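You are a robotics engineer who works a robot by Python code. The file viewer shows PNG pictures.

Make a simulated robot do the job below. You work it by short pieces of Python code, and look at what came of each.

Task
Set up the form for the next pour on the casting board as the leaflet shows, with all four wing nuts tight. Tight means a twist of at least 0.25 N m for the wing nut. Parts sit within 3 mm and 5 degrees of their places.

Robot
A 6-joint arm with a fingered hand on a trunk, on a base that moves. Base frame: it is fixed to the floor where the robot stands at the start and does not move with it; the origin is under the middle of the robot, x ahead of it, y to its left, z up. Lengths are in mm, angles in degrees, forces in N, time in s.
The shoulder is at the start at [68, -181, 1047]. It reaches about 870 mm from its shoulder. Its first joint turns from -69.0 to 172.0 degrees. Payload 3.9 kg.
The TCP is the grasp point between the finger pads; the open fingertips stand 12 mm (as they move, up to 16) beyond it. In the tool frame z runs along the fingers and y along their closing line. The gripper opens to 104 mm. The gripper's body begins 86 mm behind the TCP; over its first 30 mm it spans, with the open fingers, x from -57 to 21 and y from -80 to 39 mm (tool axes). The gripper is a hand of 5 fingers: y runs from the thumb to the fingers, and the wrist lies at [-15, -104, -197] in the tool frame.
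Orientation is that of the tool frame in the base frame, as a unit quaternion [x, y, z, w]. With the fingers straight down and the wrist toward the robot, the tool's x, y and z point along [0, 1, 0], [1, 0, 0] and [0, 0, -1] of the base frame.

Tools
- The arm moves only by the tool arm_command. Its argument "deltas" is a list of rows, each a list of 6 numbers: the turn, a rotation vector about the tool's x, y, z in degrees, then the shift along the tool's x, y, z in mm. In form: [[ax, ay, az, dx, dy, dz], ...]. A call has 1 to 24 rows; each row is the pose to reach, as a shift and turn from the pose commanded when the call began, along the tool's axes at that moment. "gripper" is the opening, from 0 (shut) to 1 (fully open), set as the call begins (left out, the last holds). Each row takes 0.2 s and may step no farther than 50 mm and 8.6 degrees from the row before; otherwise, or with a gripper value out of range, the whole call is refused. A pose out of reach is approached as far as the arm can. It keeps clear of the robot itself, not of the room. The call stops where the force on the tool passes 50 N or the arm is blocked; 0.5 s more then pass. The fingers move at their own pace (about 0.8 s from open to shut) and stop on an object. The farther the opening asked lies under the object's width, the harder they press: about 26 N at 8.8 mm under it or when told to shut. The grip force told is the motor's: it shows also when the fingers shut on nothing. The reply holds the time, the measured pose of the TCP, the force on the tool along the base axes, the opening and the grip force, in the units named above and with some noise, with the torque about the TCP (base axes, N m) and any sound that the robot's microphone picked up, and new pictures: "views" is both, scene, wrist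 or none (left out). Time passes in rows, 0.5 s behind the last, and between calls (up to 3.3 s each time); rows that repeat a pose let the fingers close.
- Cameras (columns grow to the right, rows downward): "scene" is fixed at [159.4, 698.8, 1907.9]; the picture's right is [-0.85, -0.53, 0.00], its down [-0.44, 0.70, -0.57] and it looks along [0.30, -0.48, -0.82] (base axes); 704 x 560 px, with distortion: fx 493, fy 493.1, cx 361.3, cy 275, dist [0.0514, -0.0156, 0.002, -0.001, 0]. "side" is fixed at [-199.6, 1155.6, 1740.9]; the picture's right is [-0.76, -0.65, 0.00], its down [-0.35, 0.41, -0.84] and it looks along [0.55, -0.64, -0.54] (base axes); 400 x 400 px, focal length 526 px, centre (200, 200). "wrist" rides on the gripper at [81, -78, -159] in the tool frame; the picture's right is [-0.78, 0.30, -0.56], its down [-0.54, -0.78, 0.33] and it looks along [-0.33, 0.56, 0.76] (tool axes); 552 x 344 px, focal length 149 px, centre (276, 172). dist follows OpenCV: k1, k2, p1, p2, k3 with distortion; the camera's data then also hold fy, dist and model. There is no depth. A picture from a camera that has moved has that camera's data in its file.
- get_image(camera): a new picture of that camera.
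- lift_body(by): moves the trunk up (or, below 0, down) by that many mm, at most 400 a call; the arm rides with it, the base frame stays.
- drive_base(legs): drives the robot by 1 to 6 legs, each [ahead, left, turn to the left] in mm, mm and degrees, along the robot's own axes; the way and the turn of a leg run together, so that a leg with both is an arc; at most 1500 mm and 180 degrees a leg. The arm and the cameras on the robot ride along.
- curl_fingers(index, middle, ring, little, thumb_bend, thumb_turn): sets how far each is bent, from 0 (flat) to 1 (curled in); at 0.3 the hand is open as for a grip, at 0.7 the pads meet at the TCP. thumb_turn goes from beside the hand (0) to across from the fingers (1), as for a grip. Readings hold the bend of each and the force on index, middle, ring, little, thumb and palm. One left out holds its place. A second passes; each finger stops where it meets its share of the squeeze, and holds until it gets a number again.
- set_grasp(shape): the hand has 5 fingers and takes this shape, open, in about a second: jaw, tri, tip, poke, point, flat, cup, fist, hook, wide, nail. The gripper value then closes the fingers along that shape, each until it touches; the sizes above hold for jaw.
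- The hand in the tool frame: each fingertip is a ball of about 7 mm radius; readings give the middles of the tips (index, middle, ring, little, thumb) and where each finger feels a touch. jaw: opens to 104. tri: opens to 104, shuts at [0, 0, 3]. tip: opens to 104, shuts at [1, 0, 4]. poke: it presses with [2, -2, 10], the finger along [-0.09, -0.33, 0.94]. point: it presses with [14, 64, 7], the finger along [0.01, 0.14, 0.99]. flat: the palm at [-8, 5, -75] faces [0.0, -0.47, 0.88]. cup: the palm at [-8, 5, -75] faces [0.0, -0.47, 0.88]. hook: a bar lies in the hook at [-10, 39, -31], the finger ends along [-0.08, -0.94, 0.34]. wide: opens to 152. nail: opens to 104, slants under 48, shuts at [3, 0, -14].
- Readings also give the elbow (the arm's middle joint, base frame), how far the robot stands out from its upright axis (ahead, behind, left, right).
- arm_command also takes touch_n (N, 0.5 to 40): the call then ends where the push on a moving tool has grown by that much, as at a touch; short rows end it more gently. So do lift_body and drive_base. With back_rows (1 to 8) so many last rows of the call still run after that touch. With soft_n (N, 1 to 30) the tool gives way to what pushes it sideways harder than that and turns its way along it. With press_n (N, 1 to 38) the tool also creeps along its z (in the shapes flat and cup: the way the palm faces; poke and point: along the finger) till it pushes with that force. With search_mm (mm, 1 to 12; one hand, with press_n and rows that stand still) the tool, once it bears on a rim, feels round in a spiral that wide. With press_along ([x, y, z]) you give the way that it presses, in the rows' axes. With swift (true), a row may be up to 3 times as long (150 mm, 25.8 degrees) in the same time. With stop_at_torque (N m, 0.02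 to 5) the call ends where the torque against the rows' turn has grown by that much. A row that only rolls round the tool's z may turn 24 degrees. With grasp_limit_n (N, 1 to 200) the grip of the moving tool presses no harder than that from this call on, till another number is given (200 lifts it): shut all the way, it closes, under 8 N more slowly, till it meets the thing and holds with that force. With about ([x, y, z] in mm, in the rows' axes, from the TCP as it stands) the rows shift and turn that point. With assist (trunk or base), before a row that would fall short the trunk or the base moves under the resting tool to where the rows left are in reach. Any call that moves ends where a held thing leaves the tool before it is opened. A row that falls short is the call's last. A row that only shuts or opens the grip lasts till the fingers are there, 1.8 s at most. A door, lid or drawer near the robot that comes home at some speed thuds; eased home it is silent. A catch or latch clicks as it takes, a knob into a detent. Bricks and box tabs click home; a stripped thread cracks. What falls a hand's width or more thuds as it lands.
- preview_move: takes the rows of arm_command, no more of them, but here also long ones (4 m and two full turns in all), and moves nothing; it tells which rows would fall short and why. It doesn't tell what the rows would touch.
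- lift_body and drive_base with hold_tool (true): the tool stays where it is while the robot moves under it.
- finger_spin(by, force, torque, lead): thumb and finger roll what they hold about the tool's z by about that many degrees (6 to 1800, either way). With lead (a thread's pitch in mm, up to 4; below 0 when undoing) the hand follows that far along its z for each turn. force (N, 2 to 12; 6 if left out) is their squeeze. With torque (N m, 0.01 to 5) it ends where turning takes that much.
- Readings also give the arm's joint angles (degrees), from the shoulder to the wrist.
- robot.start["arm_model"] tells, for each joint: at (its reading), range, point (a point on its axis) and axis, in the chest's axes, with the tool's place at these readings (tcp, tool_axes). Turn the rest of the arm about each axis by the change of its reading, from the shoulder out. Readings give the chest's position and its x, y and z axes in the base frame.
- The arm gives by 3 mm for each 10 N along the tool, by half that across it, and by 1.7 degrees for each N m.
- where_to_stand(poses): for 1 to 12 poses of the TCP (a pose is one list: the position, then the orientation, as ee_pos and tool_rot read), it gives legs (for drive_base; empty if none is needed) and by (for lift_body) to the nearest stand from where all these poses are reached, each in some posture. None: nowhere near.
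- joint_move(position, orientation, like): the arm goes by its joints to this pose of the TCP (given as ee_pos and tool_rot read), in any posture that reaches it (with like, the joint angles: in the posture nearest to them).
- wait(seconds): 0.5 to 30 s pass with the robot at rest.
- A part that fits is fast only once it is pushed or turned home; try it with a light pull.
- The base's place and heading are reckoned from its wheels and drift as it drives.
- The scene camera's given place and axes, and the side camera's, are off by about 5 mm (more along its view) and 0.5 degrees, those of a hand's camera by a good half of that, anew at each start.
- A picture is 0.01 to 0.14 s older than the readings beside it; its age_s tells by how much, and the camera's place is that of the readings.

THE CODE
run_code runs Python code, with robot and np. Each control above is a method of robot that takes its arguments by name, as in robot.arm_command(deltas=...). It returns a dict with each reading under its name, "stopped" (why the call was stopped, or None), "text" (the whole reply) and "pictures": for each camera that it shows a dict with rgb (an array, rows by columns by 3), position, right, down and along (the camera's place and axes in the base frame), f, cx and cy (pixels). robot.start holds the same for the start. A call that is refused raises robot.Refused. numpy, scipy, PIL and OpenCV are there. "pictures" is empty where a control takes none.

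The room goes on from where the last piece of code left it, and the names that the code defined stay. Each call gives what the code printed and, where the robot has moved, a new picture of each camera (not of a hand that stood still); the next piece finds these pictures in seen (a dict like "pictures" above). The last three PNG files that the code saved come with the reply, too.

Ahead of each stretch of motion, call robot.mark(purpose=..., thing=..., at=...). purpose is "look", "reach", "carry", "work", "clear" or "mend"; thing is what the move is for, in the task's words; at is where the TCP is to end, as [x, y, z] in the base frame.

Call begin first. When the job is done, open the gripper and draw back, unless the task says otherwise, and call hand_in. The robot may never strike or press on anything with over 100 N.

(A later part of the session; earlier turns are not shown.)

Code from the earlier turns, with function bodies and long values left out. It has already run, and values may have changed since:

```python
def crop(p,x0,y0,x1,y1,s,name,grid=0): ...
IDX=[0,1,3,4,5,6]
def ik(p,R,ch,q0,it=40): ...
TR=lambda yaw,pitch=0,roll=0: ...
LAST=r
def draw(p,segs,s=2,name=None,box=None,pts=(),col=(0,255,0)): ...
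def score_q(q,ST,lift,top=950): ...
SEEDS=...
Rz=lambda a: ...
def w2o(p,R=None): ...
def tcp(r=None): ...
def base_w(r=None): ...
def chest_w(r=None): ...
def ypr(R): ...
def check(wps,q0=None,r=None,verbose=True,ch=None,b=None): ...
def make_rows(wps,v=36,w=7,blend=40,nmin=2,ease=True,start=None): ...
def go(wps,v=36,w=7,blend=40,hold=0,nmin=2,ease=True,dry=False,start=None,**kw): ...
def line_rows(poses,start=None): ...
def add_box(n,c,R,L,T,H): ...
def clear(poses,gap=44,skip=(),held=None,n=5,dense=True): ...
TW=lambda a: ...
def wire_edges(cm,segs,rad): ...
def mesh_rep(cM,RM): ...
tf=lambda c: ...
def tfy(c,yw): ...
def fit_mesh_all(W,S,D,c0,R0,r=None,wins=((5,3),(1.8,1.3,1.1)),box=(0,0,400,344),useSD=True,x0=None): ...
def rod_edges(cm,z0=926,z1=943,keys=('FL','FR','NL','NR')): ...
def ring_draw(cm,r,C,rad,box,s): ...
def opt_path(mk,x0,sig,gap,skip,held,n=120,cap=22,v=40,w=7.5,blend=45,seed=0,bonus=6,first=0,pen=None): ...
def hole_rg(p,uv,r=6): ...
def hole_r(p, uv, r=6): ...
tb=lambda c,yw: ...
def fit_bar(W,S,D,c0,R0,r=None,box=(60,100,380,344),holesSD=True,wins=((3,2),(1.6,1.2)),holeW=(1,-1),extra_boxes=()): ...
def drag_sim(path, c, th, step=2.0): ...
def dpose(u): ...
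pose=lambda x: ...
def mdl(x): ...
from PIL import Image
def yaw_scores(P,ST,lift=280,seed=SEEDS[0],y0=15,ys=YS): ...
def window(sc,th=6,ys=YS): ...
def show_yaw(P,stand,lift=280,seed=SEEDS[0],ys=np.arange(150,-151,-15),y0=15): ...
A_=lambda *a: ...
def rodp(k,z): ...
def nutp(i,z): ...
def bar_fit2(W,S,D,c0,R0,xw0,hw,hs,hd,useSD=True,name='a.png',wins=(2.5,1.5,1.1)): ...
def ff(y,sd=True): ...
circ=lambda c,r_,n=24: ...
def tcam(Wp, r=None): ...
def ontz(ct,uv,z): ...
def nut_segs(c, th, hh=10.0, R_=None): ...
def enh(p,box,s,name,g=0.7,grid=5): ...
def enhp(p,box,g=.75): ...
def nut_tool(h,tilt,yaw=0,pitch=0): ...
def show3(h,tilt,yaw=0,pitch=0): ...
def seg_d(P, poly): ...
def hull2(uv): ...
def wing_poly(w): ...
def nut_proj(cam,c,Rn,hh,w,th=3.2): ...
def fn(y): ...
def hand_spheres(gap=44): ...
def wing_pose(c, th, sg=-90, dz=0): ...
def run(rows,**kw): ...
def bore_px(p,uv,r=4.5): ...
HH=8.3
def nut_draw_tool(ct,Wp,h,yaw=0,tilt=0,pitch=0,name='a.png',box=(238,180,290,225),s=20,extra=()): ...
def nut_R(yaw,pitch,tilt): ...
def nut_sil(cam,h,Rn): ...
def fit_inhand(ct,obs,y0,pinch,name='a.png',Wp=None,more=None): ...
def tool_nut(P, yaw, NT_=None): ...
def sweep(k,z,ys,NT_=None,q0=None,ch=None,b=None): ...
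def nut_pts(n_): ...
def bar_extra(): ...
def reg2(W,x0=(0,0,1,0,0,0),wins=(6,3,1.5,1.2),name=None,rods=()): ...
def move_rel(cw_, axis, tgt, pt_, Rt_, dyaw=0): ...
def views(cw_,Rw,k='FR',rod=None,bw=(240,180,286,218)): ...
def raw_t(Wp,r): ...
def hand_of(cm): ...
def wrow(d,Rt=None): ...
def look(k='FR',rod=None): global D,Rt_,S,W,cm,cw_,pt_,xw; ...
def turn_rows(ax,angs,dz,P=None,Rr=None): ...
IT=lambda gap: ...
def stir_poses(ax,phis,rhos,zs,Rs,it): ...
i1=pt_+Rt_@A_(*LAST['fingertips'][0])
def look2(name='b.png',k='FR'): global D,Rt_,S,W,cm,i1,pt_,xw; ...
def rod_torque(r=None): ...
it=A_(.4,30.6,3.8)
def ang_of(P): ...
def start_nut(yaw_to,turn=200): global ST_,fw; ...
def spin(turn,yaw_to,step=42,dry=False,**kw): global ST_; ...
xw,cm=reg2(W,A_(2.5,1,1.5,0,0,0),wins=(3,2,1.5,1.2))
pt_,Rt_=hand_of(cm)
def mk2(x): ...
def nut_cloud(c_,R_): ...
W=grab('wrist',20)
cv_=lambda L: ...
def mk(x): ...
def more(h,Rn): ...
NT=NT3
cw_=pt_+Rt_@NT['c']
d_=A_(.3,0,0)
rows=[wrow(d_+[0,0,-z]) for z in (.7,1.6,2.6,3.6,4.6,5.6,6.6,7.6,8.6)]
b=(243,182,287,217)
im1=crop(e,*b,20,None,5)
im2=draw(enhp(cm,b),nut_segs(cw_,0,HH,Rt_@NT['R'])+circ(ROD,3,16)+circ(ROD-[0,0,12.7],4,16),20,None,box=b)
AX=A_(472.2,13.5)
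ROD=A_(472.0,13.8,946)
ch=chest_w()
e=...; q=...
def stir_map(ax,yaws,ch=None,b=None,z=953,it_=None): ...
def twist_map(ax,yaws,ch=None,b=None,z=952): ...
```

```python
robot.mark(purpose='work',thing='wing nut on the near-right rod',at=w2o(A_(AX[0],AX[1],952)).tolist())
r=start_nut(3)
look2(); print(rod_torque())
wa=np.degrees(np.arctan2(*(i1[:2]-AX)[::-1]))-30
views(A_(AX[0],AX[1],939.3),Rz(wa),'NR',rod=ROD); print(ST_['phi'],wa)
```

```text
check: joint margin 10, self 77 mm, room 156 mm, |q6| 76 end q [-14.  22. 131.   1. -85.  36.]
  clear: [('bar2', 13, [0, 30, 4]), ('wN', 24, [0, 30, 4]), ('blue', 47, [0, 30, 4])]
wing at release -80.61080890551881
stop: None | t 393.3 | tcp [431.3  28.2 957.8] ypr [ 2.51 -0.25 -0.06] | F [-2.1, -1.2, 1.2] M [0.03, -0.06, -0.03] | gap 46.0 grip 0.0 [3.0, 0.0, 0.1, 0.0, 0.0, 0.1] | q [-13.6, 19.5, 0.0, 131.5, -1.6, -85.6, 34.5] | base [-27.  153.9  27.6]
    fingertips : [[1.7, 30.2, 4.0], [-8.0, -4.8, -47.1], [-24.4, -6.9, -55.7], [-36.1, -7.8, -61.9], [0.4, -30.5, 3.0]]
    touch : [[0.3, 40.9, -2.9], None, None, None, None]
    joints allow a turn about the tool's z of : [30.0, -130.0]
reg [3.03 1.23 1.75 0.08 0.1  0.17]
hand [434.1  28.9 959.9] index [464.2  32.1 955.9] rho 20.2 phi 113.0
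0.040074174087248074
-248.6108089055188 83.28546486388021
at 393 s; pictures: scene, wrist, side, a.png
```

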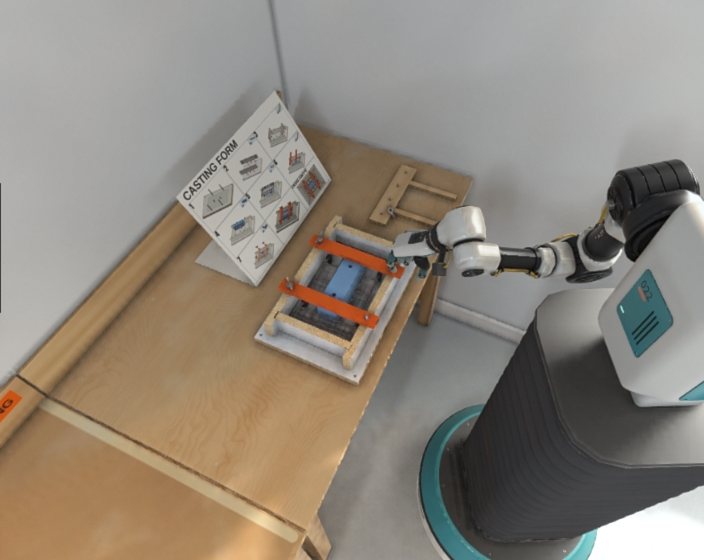

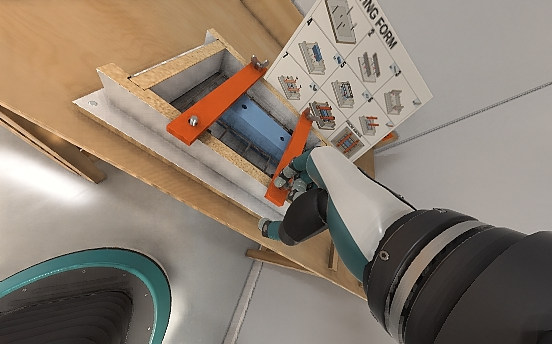

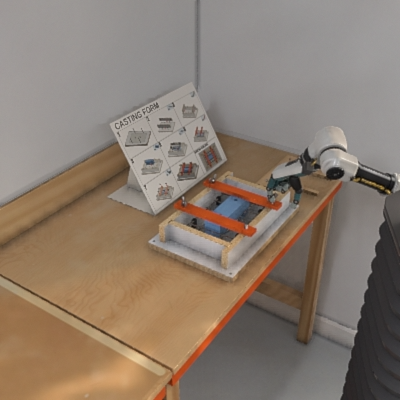

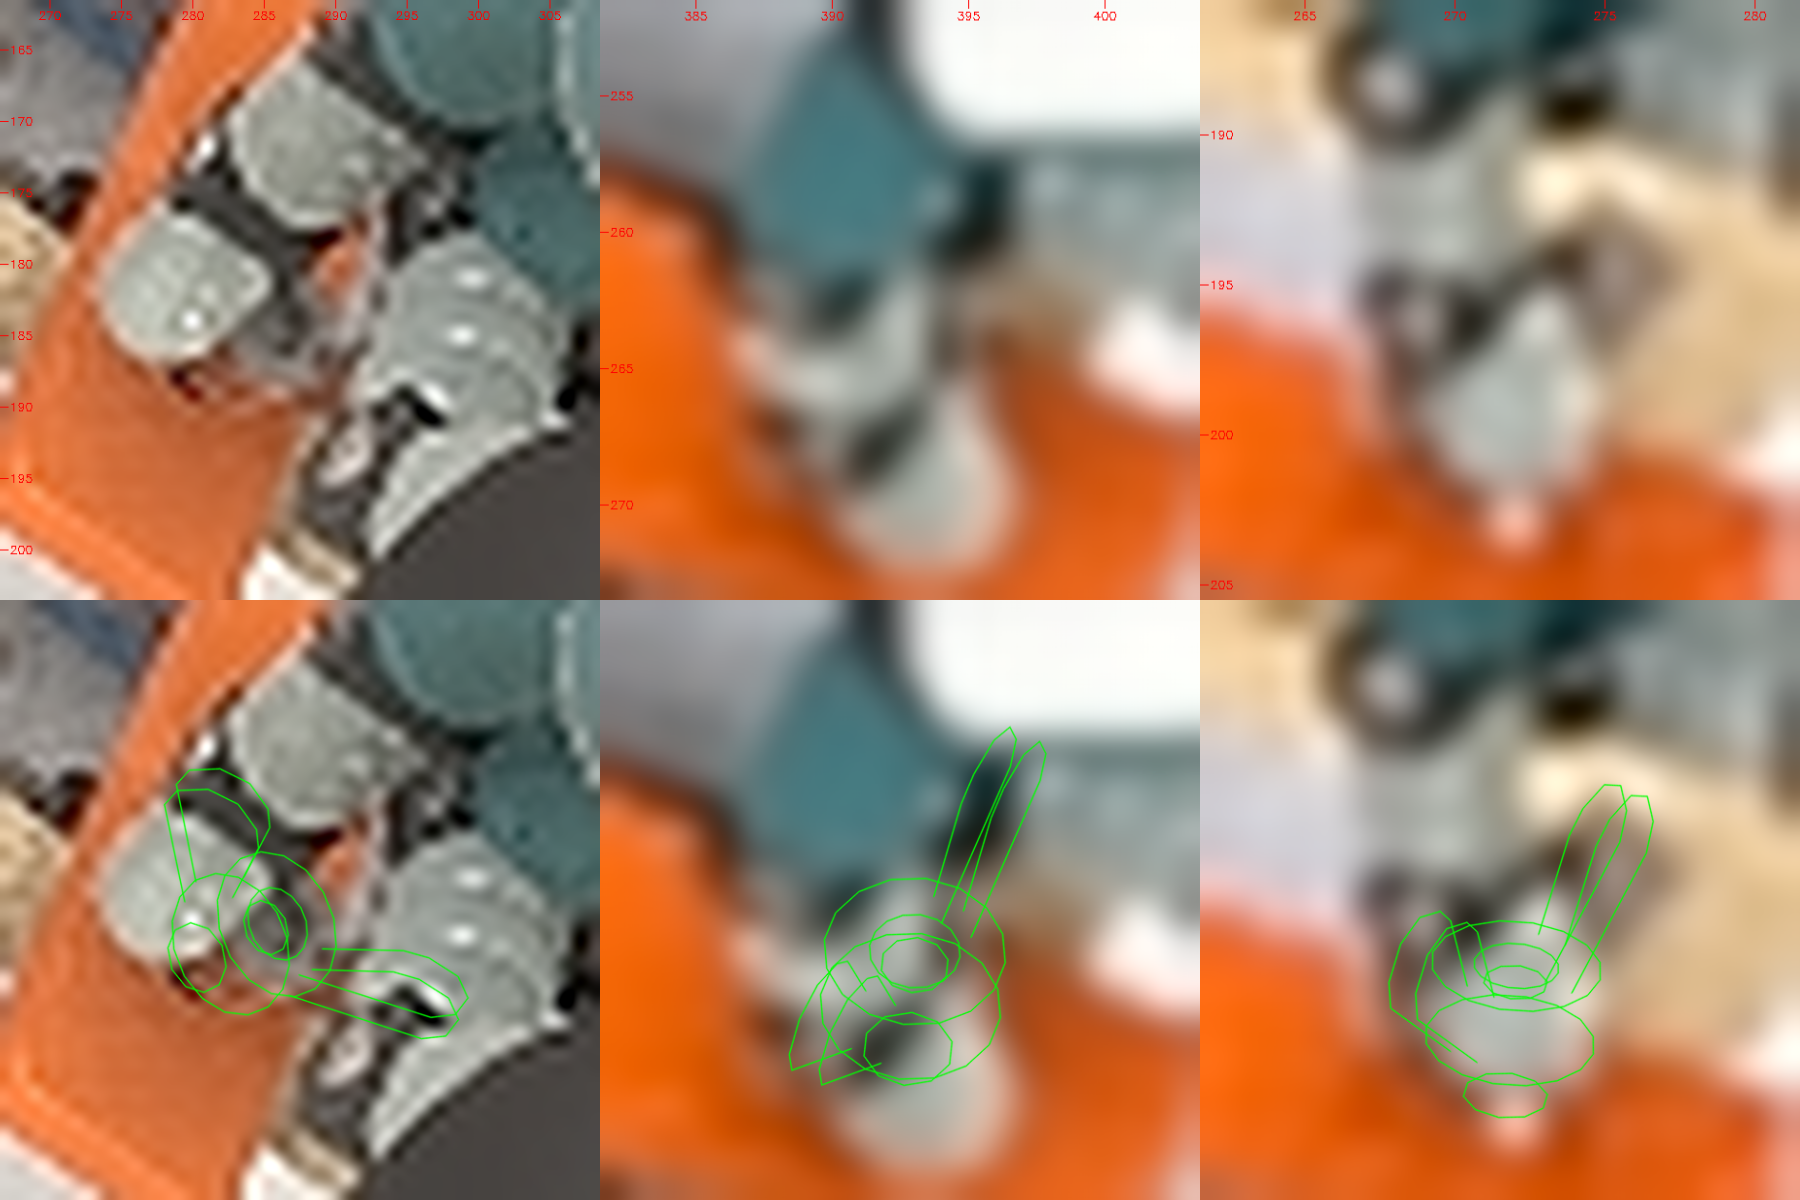

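```python
pp,Rp_=ST_['pose']; print(pt_-pp)
ST_['pose']=(pp+(pt_-pp)*.8,Rp_)
r=spin(1000,2)
look2(); print(rod_torque())
wa=np.degrees(np.arctan2(*(i1[:2]-AX)[::-1]))-30
views(A_(AX[0],AX[1],936),Rz(wa),'NR',rod=ROD); print(ST_['phi'],wa,pt_-ST_['pose'][0])
```

```text
[-1.13  1.05  1.65]
  check: joint margin 11, self 71 mm, room 159 mm, |q6| 77 end q [-20.  28. 133.   3. -81.  43.]
  clear: [('bar2', 10, [0, 30, 4]), ('wN', 20, [0, 30, 4]), ('eR', 46, [0, 30, 4])]
stop: None | t 398.8 | tcp [421.6   7.9 951.6] ypr [ 1.37 -0.27 -0.39] | F [1.9, -1.8, 0.5] M [0.02, -0.04, -0.09] | gap 49.2 grip 0.0 [1.9, 0.0, 0.1, 0.0, 0.0, 0.0] | q [-19.6, 25.6, 0.0, 133.1, -0.2, -81.9, 41.5] | base [-26.9 153.8  27.6]
    fingertips : [[-1.5, 31.9, 4.3], [-8.0, -4.8, -47.1], [-24.4, -6.9, -55.7], [-36.1, -7.8, -61.9], [0.4, -30.5, 3.0]]
    touch : [[4.7, 35.8, -5.6], None, None, None, None]
    joints allow a turn about the tool's z of : [70.0, -30.0]
reg [2.68 0.97 1.61 0.18 0.07 0.19]
hand [424.9   8.1 954.1] index [456.9   7.5 950.1] rho 16.4 phi -158.0
0.014365486692728552
-1248.6108089055188 -188.44487817551897 [ 0.66 -0.44 -0.68]
at 399 s; pictures: scene, wrist, side, a.png
```

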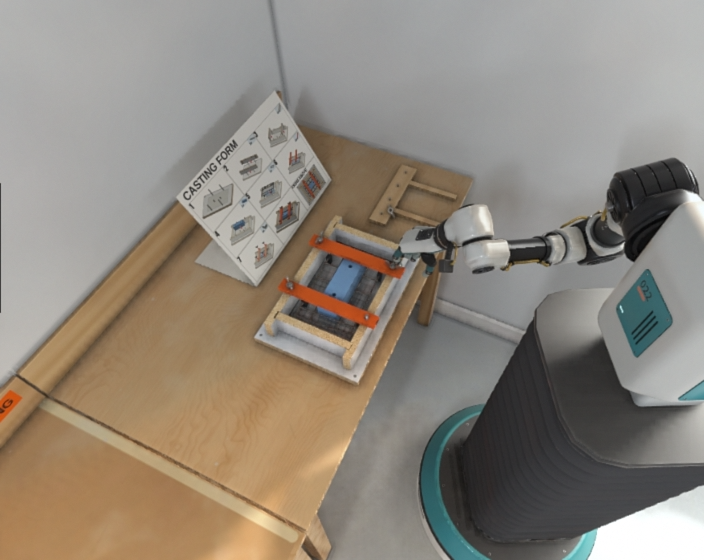

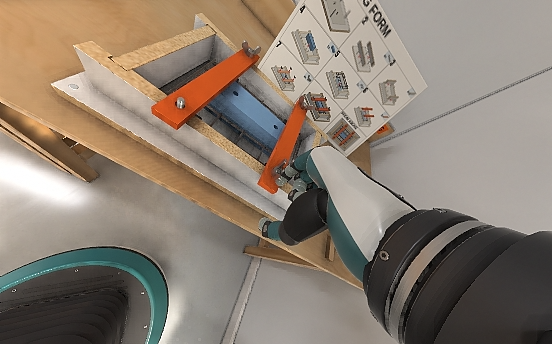

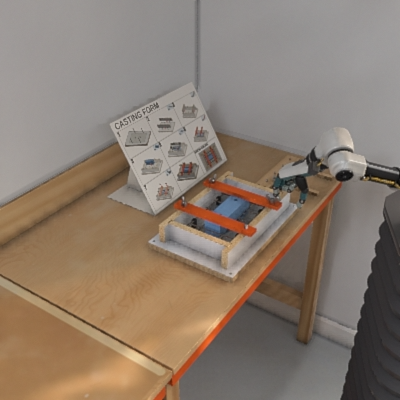

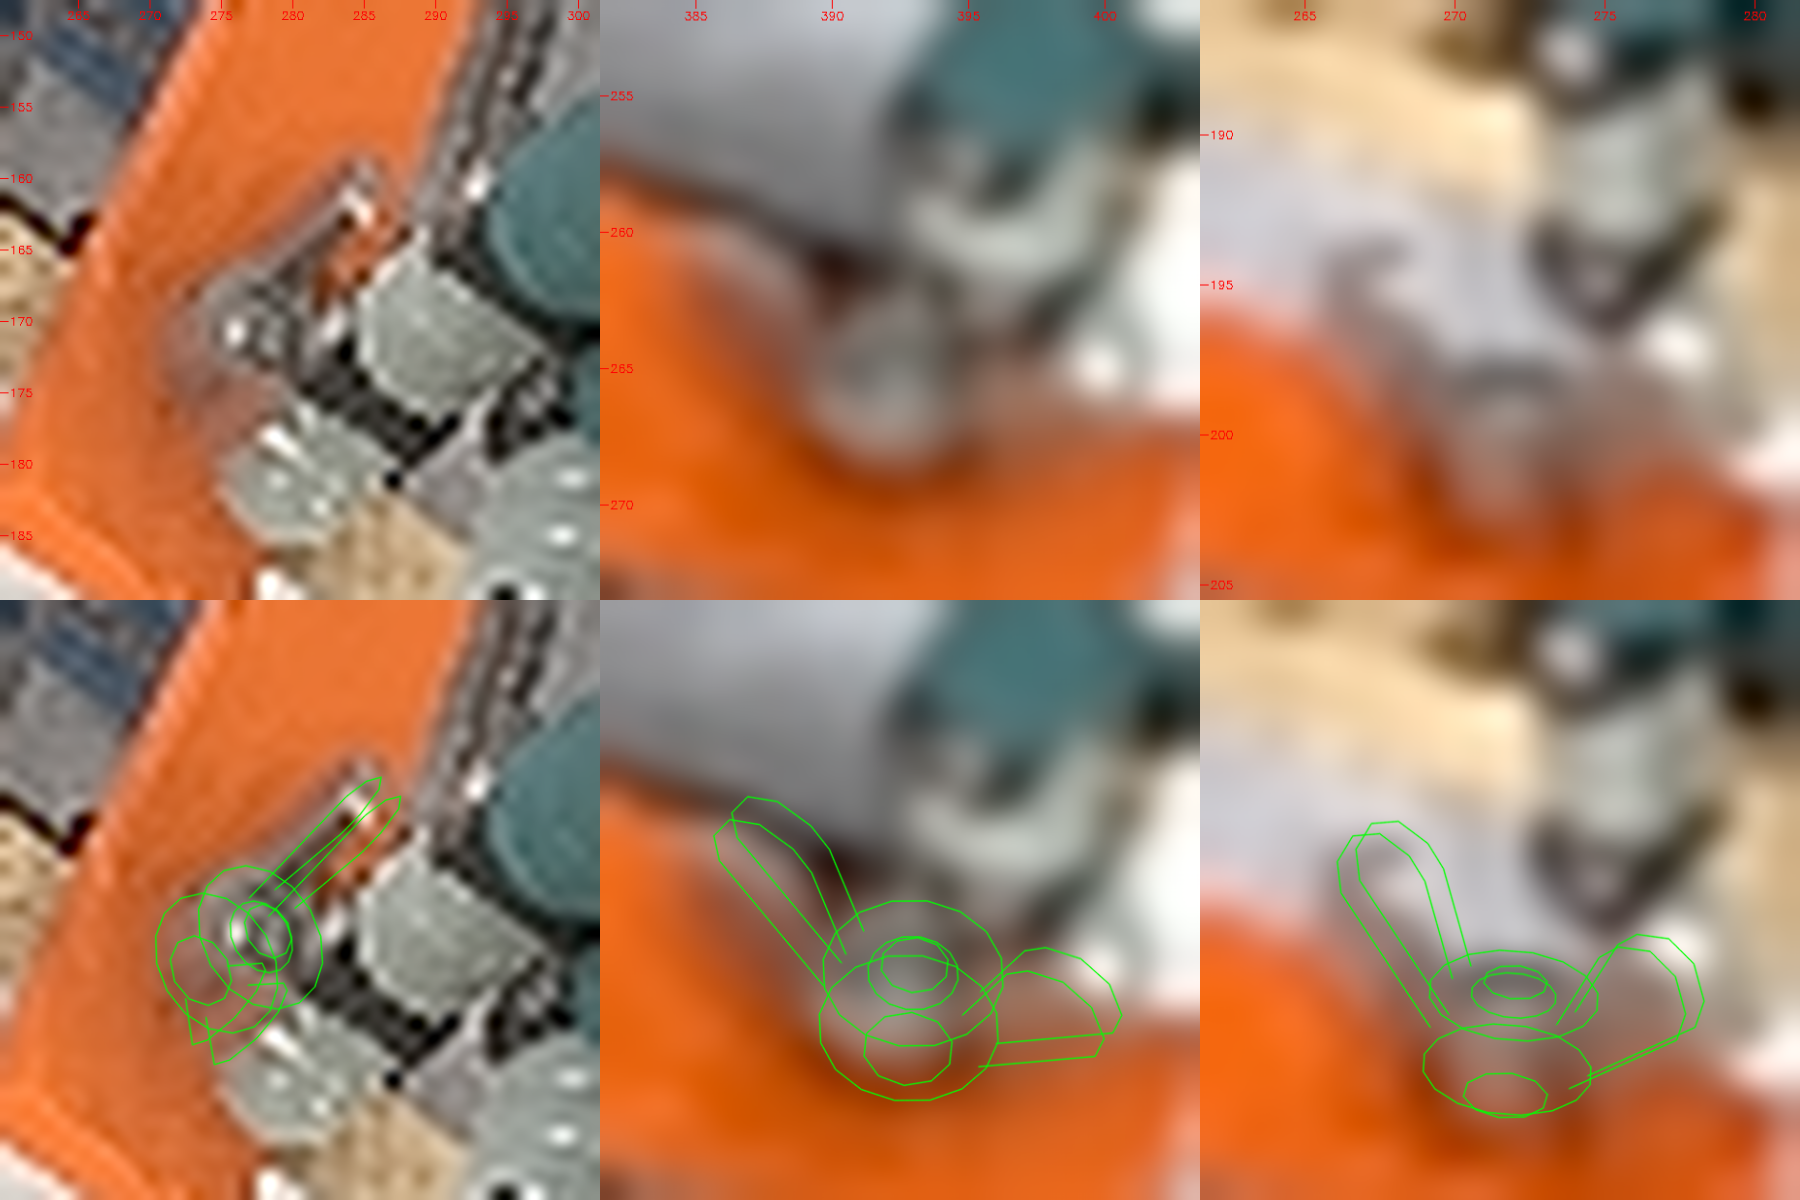

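```python
r=spin(690,2,step=30,touch_n=9,ok=True)
look2(); print(rod_torque())
wa=np.degrees(np.arctan2(*(i1[:2]-AX)[::-1]))-30
views(A_(AX[0],AX[1],933.3),Rz(wa),'NR',rod=ROD); print(ST_['phi'],wa)
```

```text
check: joint margin 11, self 69 mm, room 156 mm, |q6| 78 end q [-21.  32. 132.   4. -79.  46.]
  clear: [('bar2', 8, [0, 30, 4]), ('wN', 19, [0, 30, 4]), ('mesh', 44, [0, 30, 4])]
stop: stopped in row 17: the force on the tool changed by as much as was asked; the commanded pose now lies on the row's line, as far along as the tool got | t 405.5 | tcp [436.8  29.2 951.7] ypr [ 1.61 -0.43 -0.37] | F [-7.5, 0.1, 1.0] M [-0.01, -0.06, 0.02] | gap 45.6 grip 0.0 [6.9, 0.0, 0.1, 0.2, 0.0, 0.0] | q [-13.0, 18.7, 0.0, 129.6, -2.7, -84.5, 34.7] | base [-27.  153.9  27.6]
    fingertips : [[1.3, 29.0, 4.3], [-8.0, -4.8, -47.1], [-24.4, -6.9, -55.7], [-36.1, -7.8, -61.9], [0.4, -30.5, 3.0]]
    touch : [[-0.4, 39.8, -4.1], None, None, None, None]
    joints allow a turn about the tool's z of : [30.0, -130.0]
    stopped in row 17 : the force on the tool changed by as much as was asked; the commanded pose now lies on the row's line, as far along as the tool got
reg [2.52 0.22 1.41 0.07 0.24 0.07]
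hand [439.2  28.9 954.4] index [468.2  31.  950.3] rho 18.0 phi 103.0
0.10080657175997908
-1938.6108089055188 72.82885988261219
at 405 s; pictures: scene, wrist, side, a.png
```

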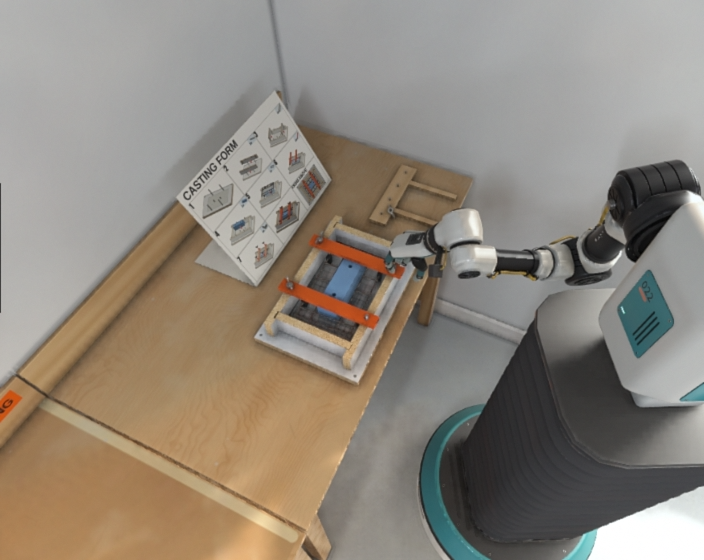

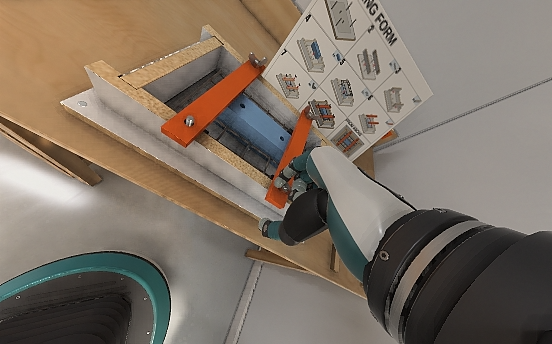

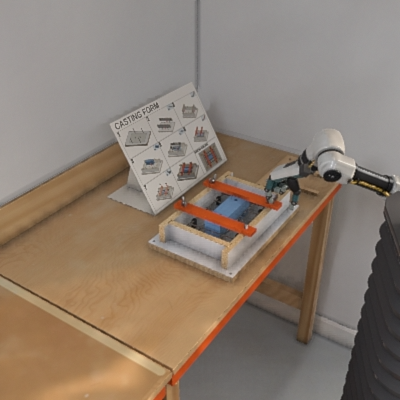

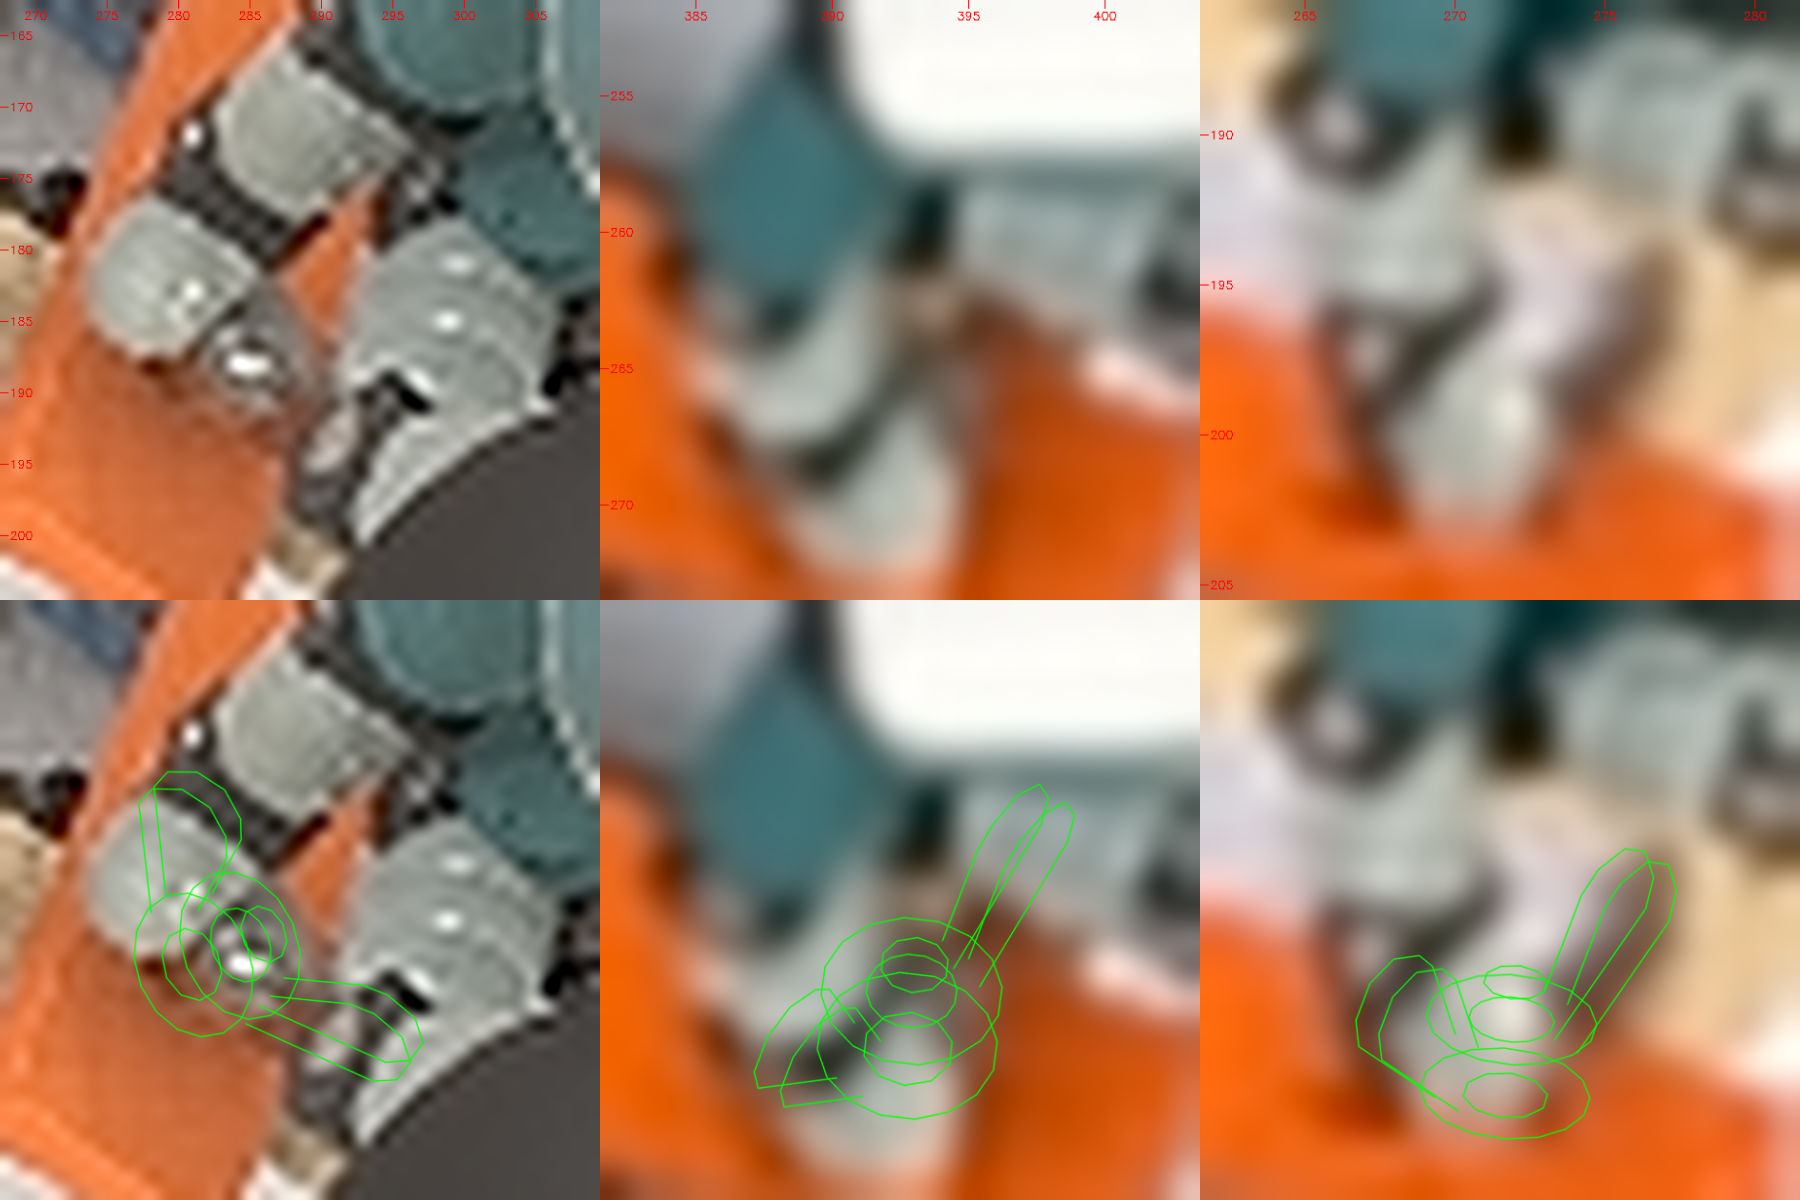

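```python
p0,R0=tcp(); off=pt_-p0
T1=A_(AX[0],AX[1],968)-off
w_=[(p0+[12,-3,18],TR(16)),(T1+[0,0,3],TR(55)),(T1,TR(111))]
rows,poses=make_rows(w_,12,7.8,20); print(len(rows))
add_box('nutNR',rodp('NR',954),Rz(68),42,8,22)
clear([(p+off,R) for p,R in poses[1:]],21,('rodNR',),n=4)
for p,R in poses[:5]: print(p.round(0),ypr(R).round(0))
go(w_,v=12,w=7.8,blend=20,gripper=0.2)
look2(); print(ypr(Rt_))
views(A_(AX[0],AX[1],933.3),Rz(68),'NR',rod=ROD)
```

```text
16
  clear: [('nutNR', 4, [0, 18, 4]), ('bar2', 23, [0, 18, 4]), ('wN', 34, [0, 18, 4]), ('eR', 55, [0, -18, 3])]
[440.  28. 957.] [ 6. -0. -0.]
[447.  27. 966.] [13. -0. -0.]
[451.  25. 970.] [21.  0.  0.]
[455.  22. 969.] [28.  0.  0.]
[459.  20. 969.] [36.  0.  0.]
  check: joint margin 13, self 65 mm, room 146 mm, |q6| 43 end q [  8.  51. 102.  88. -93. -69.]
stop: None | t 409.2 | tcp [472.6  13.2 963.5] ypr [110.92  -0.11   0.03] | F [0.0, 0.9, -0.3] M [-0.01, -0.02, -0.01] | gap 20.6 grip 0.1 [0.1, 0.0, 0.0, 0.0, 0.0, 0.0] | q [7.2, 51.0, 0.0, 102.8, 87.9, -92.2, -67.8] | base [-27.  153.8  27.6]
    joints allow a turn about the tool's z of : [180.0, -20.0]
reg [ 0.52 -0.37 -0.45  0.27 -0.39  0.09]
hand [472.8  13.1 964.5] index [466.4  29.4 961.3] rho 16.9 phi 110.0
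[111.05  -0.72  -0.13]
at 409 s; pictures: scene, wrist, side, a.png
```

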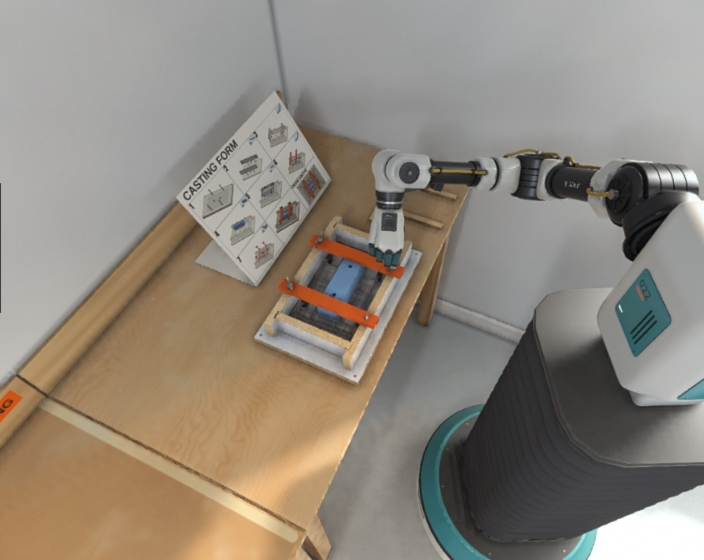

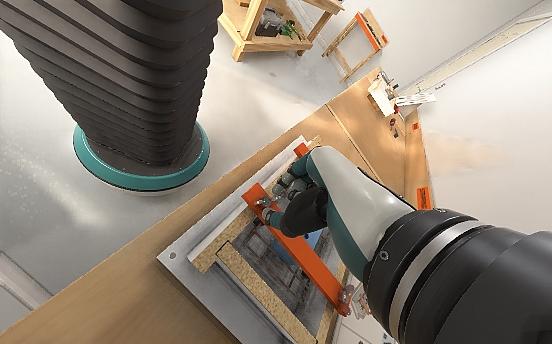

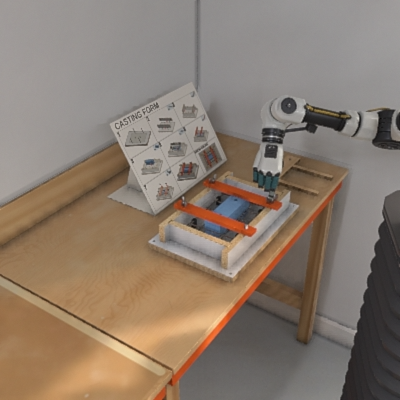

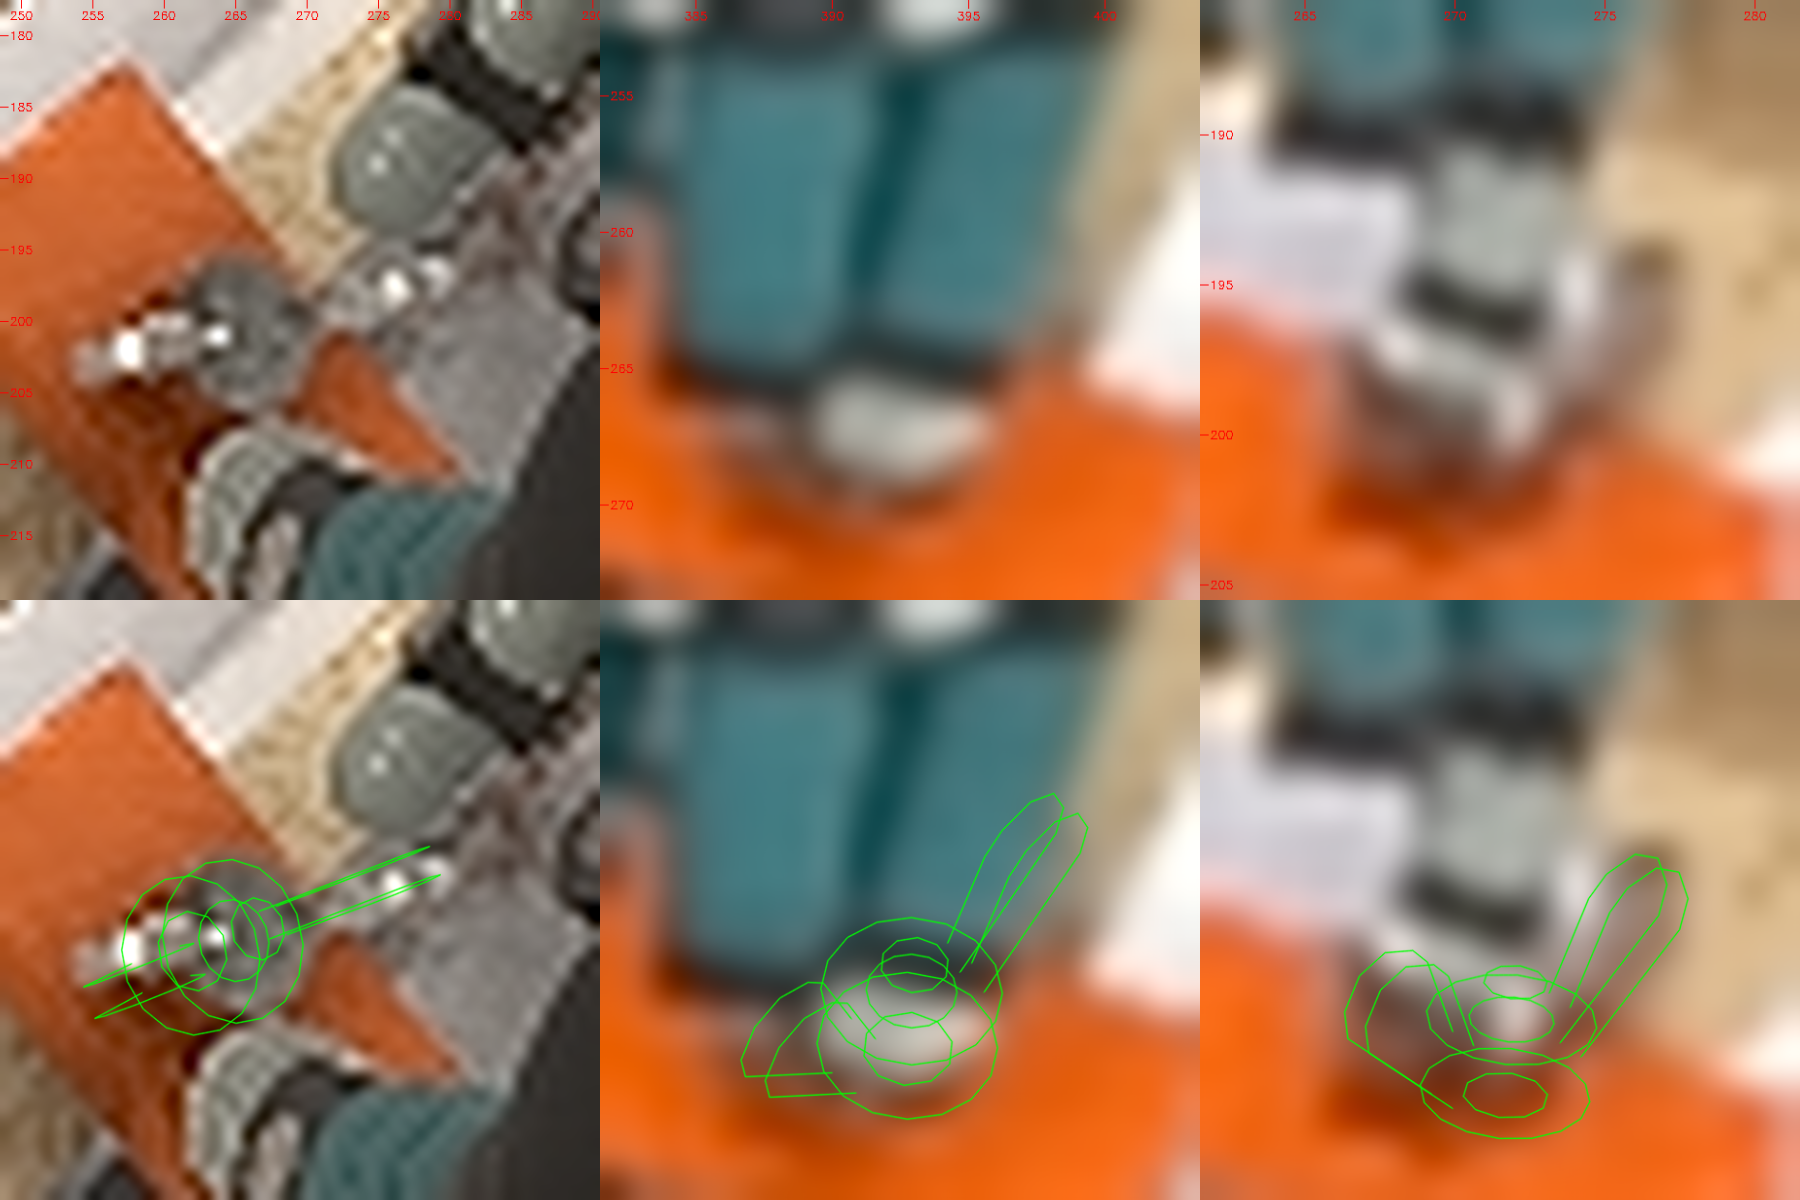

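```python
def twist_rows(P,Rr,ax,z,angs,drift,pre=(.55,1)):
    T=A_(ax[0],ax[1],z); poses=[(P+(T-P)*u,Rr) for u in pre]
    poses+=[(T+np.array(drift)*a_/angs[-1],Rz(-a_)@Rr) for a_ in angs]
    return line_rows(poses,(P,Rr)),poses
axn=(pt_+Rt_@[.2,1.3,0])[:2]; print(axn)
angs=np.r_[8,16,22,22+np.arange(1,19)*3.9]
rows,poses=twist_rows(pt_,Rt_,axn,952.4,angs,[-2.2,0,-1.2]); check([tcp()]+poses)
r=run(rows+[rows[-1]],stop_at_torque=0.37,ok=True,extra=('fingertips','touch','mean force'))
xw=A_(2.5,.3,1.4,0,0,0); look2(); print('torque',rod_torque(), ypr(Rt_))
views(A_(AX[0],AX[1],933.3),Rz(10),'NR',rod=ROD)
```

```text
[472.18  14.27]
  check: joint margin 18, self 149 mm, room 149 mm, |q6| 47 end q [-16.  40. 126.  19. -70.  32.]
stop: None | t 416.9 | tcp [468.9  15.  952.4] ypr [18.75 -0.81  0.44] | F [0.0, 4.8, 0.7] M [0.04, -0.03, 0.17] | gap 21.1 grip 1.8 [7.8, 0.0, 0.0, 0.1, 2.6, 0.0] | q [-15.5, 39.2, 0.0, 126.6, 18.9, -72.3, 31.9] | base [-27.  153.8  27.6]
    fingertips : [[1.1, 17.7, 4.1], [-8.3, -2.7, -55.3], [-24.7, -6.9, -62.3], [-36.8, -7.1, -68.3], [-2.9, -15.9, 2.8]]
    touch : [[-2.2, 16.5, 3.4], None, None, None, [2.7, -15.4, 0.6]]
    joints allow a turn about the tool's z of : [90.0, -110.0]
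reg [ 2.68 -0.18 -0.12  0.49  0.08  0.28]
hand [471.6  14.8 953.4] index [488.   21.6 949.2] rho 17.8 phi 27.0
torque 0.1665874237217017 [19.06 -0.44  0.35]
at 417 s; pictures: scene, wrist, side, a.png
```

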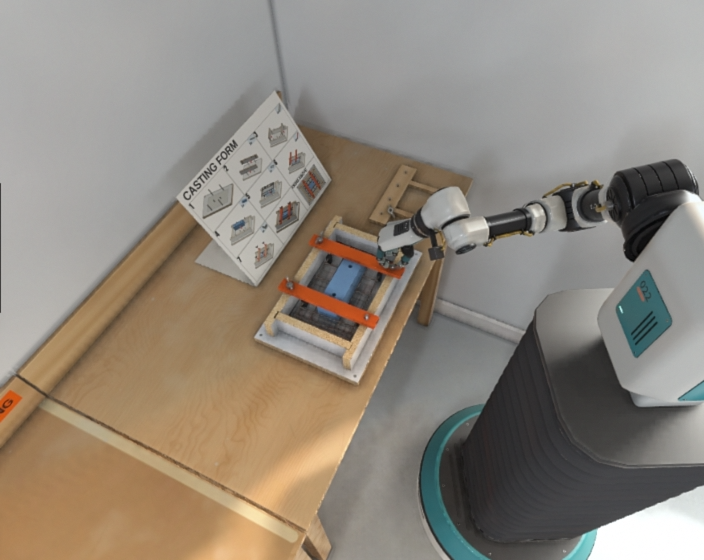

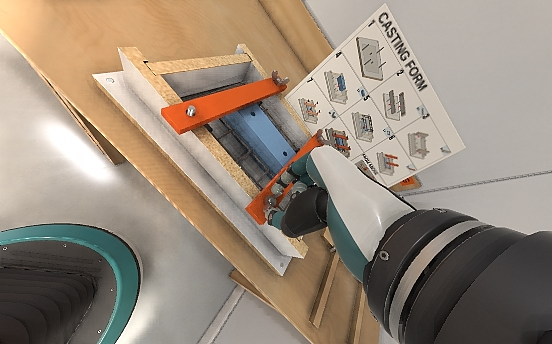

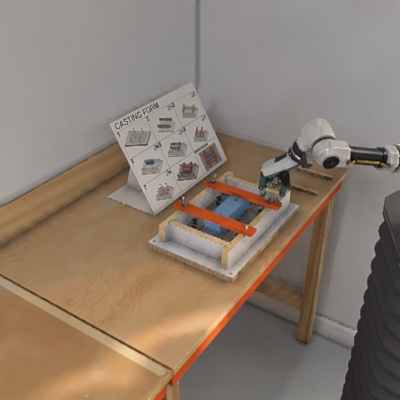

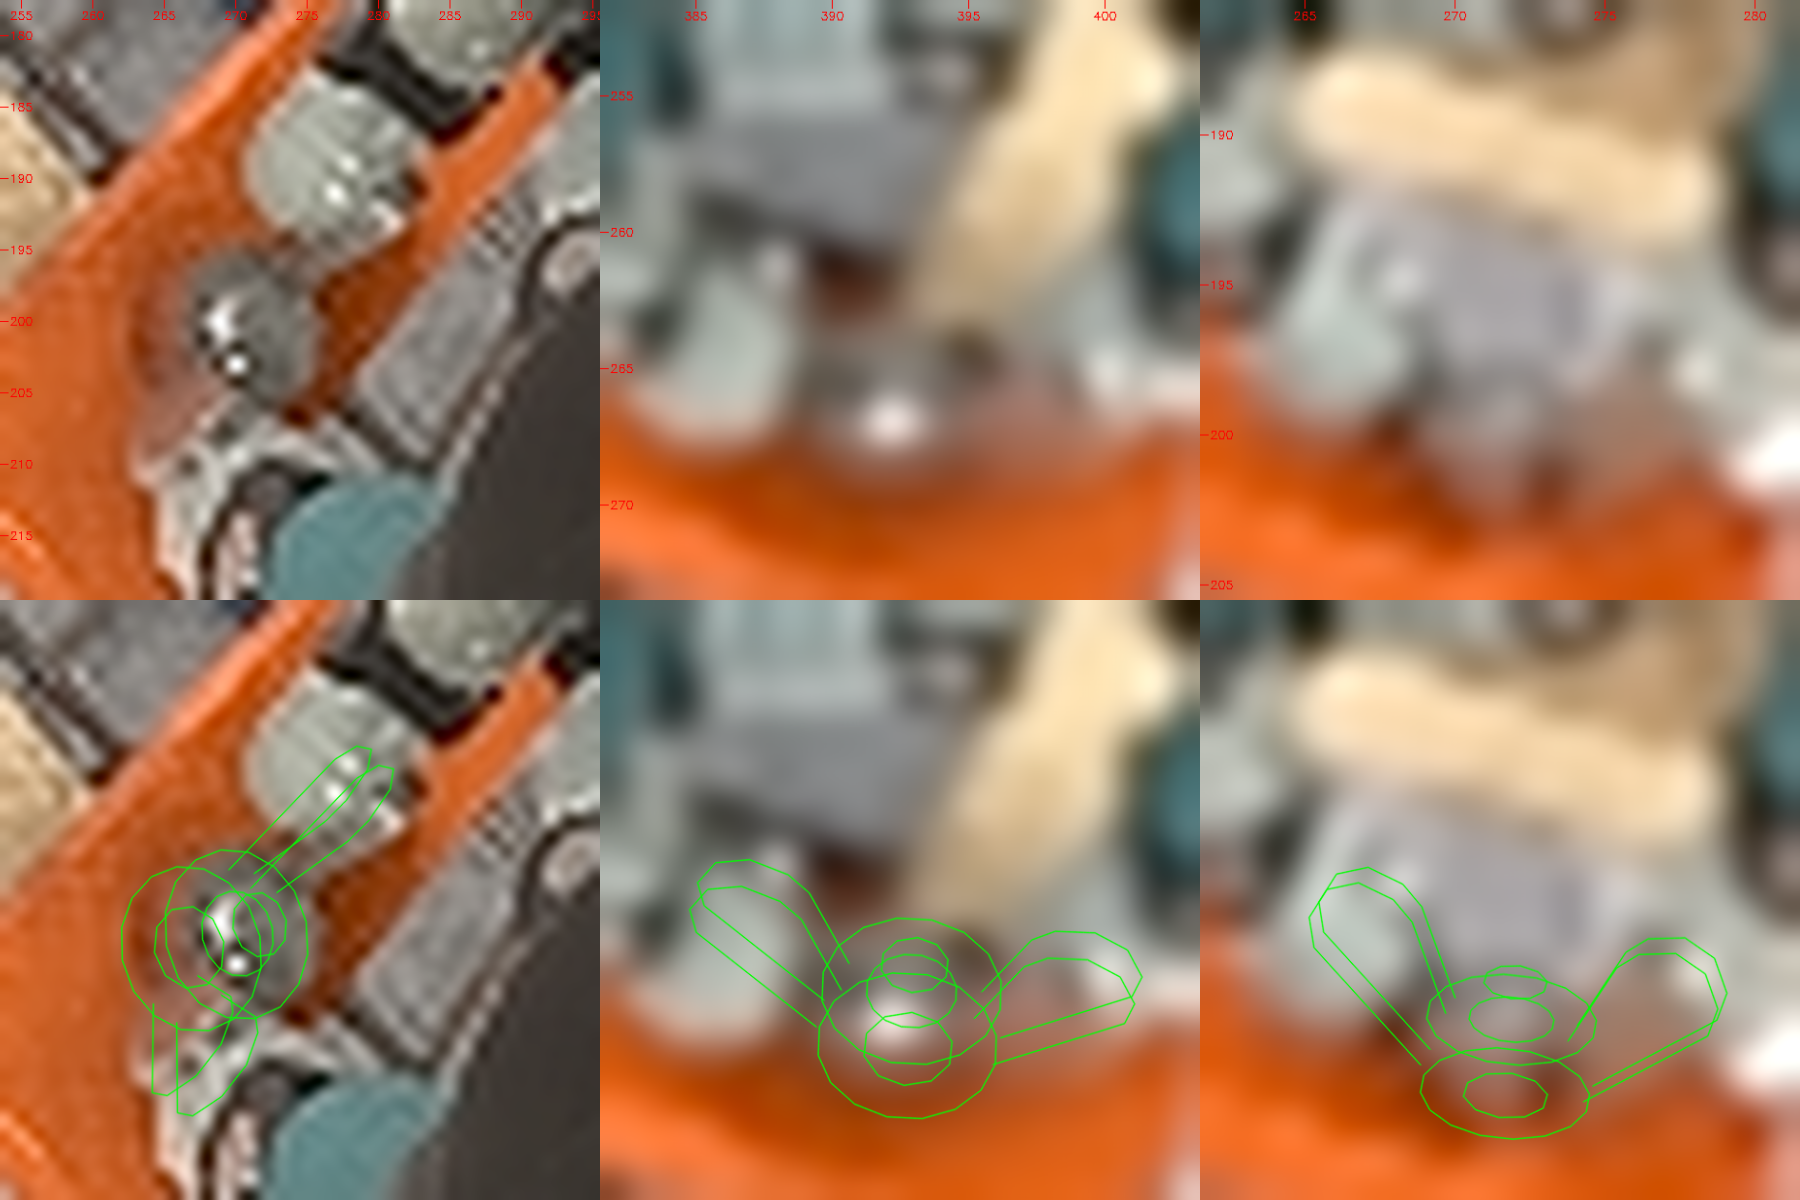

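```python
rows=[[0,0,a_,0,0,0] for a_ in np.arange(1,17)*3.1]
p0,R0=tcp(); check([(p0,Rz(-a_)@R0) for a_ in range(0,51,10)]); print(robot.preview_move(deltas=rows)['text'].split('\n')[0])
r=run(rows+[rows[-1]]*3,stop_at_torque=0.21,ok=True,extra=('fingertips','touch','mean force'))
look2(); print('torque',rod_torque(), ypr(Rt_))
views(A_(AX[0],AX[1],933.3),Rz(-35),'NR',rod=ROD)
```

```text
check: joint margin 18, self 25 mm, room 137 mm, |q6| 71 end q [ -0.  10. 117. -22. -97.  54.]
every row is in reach
stop: stopped in row 7: the torque grew by the amount asked; the commanded pose is now the measured one | t 419.9 | tcp [470.   17.8 951.6] ypr [ 0.31 -0.48  0.03] | F [2.5, 5.2, 0.6] M [0.06, 0.0, 0.34] | gap 18.5 grip 2.4 [11.9, 0.0, 0.0, 0.0, 7.3, 0.0] | q [-9.5, 24.3, 0.0, 125.0, 1.7, -84.0, 38.2] | base [-27.  153.8  27.6]
    fingertips : [[1.8, 16.7, 3.6], [-8.1, -3.7, -53.3], [-24.7, -7.3, -60.1], [-36.6, -7.0, -65.4], [-7.6, -17.4, 1.7]]
    touch : [[-2.2, 16.2, 4.5], None, None, None, [-0.9, -17.4, -1.6]]
    joints allow a turn about the tool's z of : [70.0, -130.0]
    stopped in row 7 : the torque grew by the amount asked; the commanded pose is now the measured one
reg [2.86 0.77 1.47 0.18 0.32 0.2 ]
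hand [472.8  17.2 954.7] index [489.5  19.1 951.1] rho 18.2 phi 18.0
torque 0.3315506150529868 [ 0.38 -0.33  0.22]
at 420 s; pictures: scene, wrist, side, a.png
```

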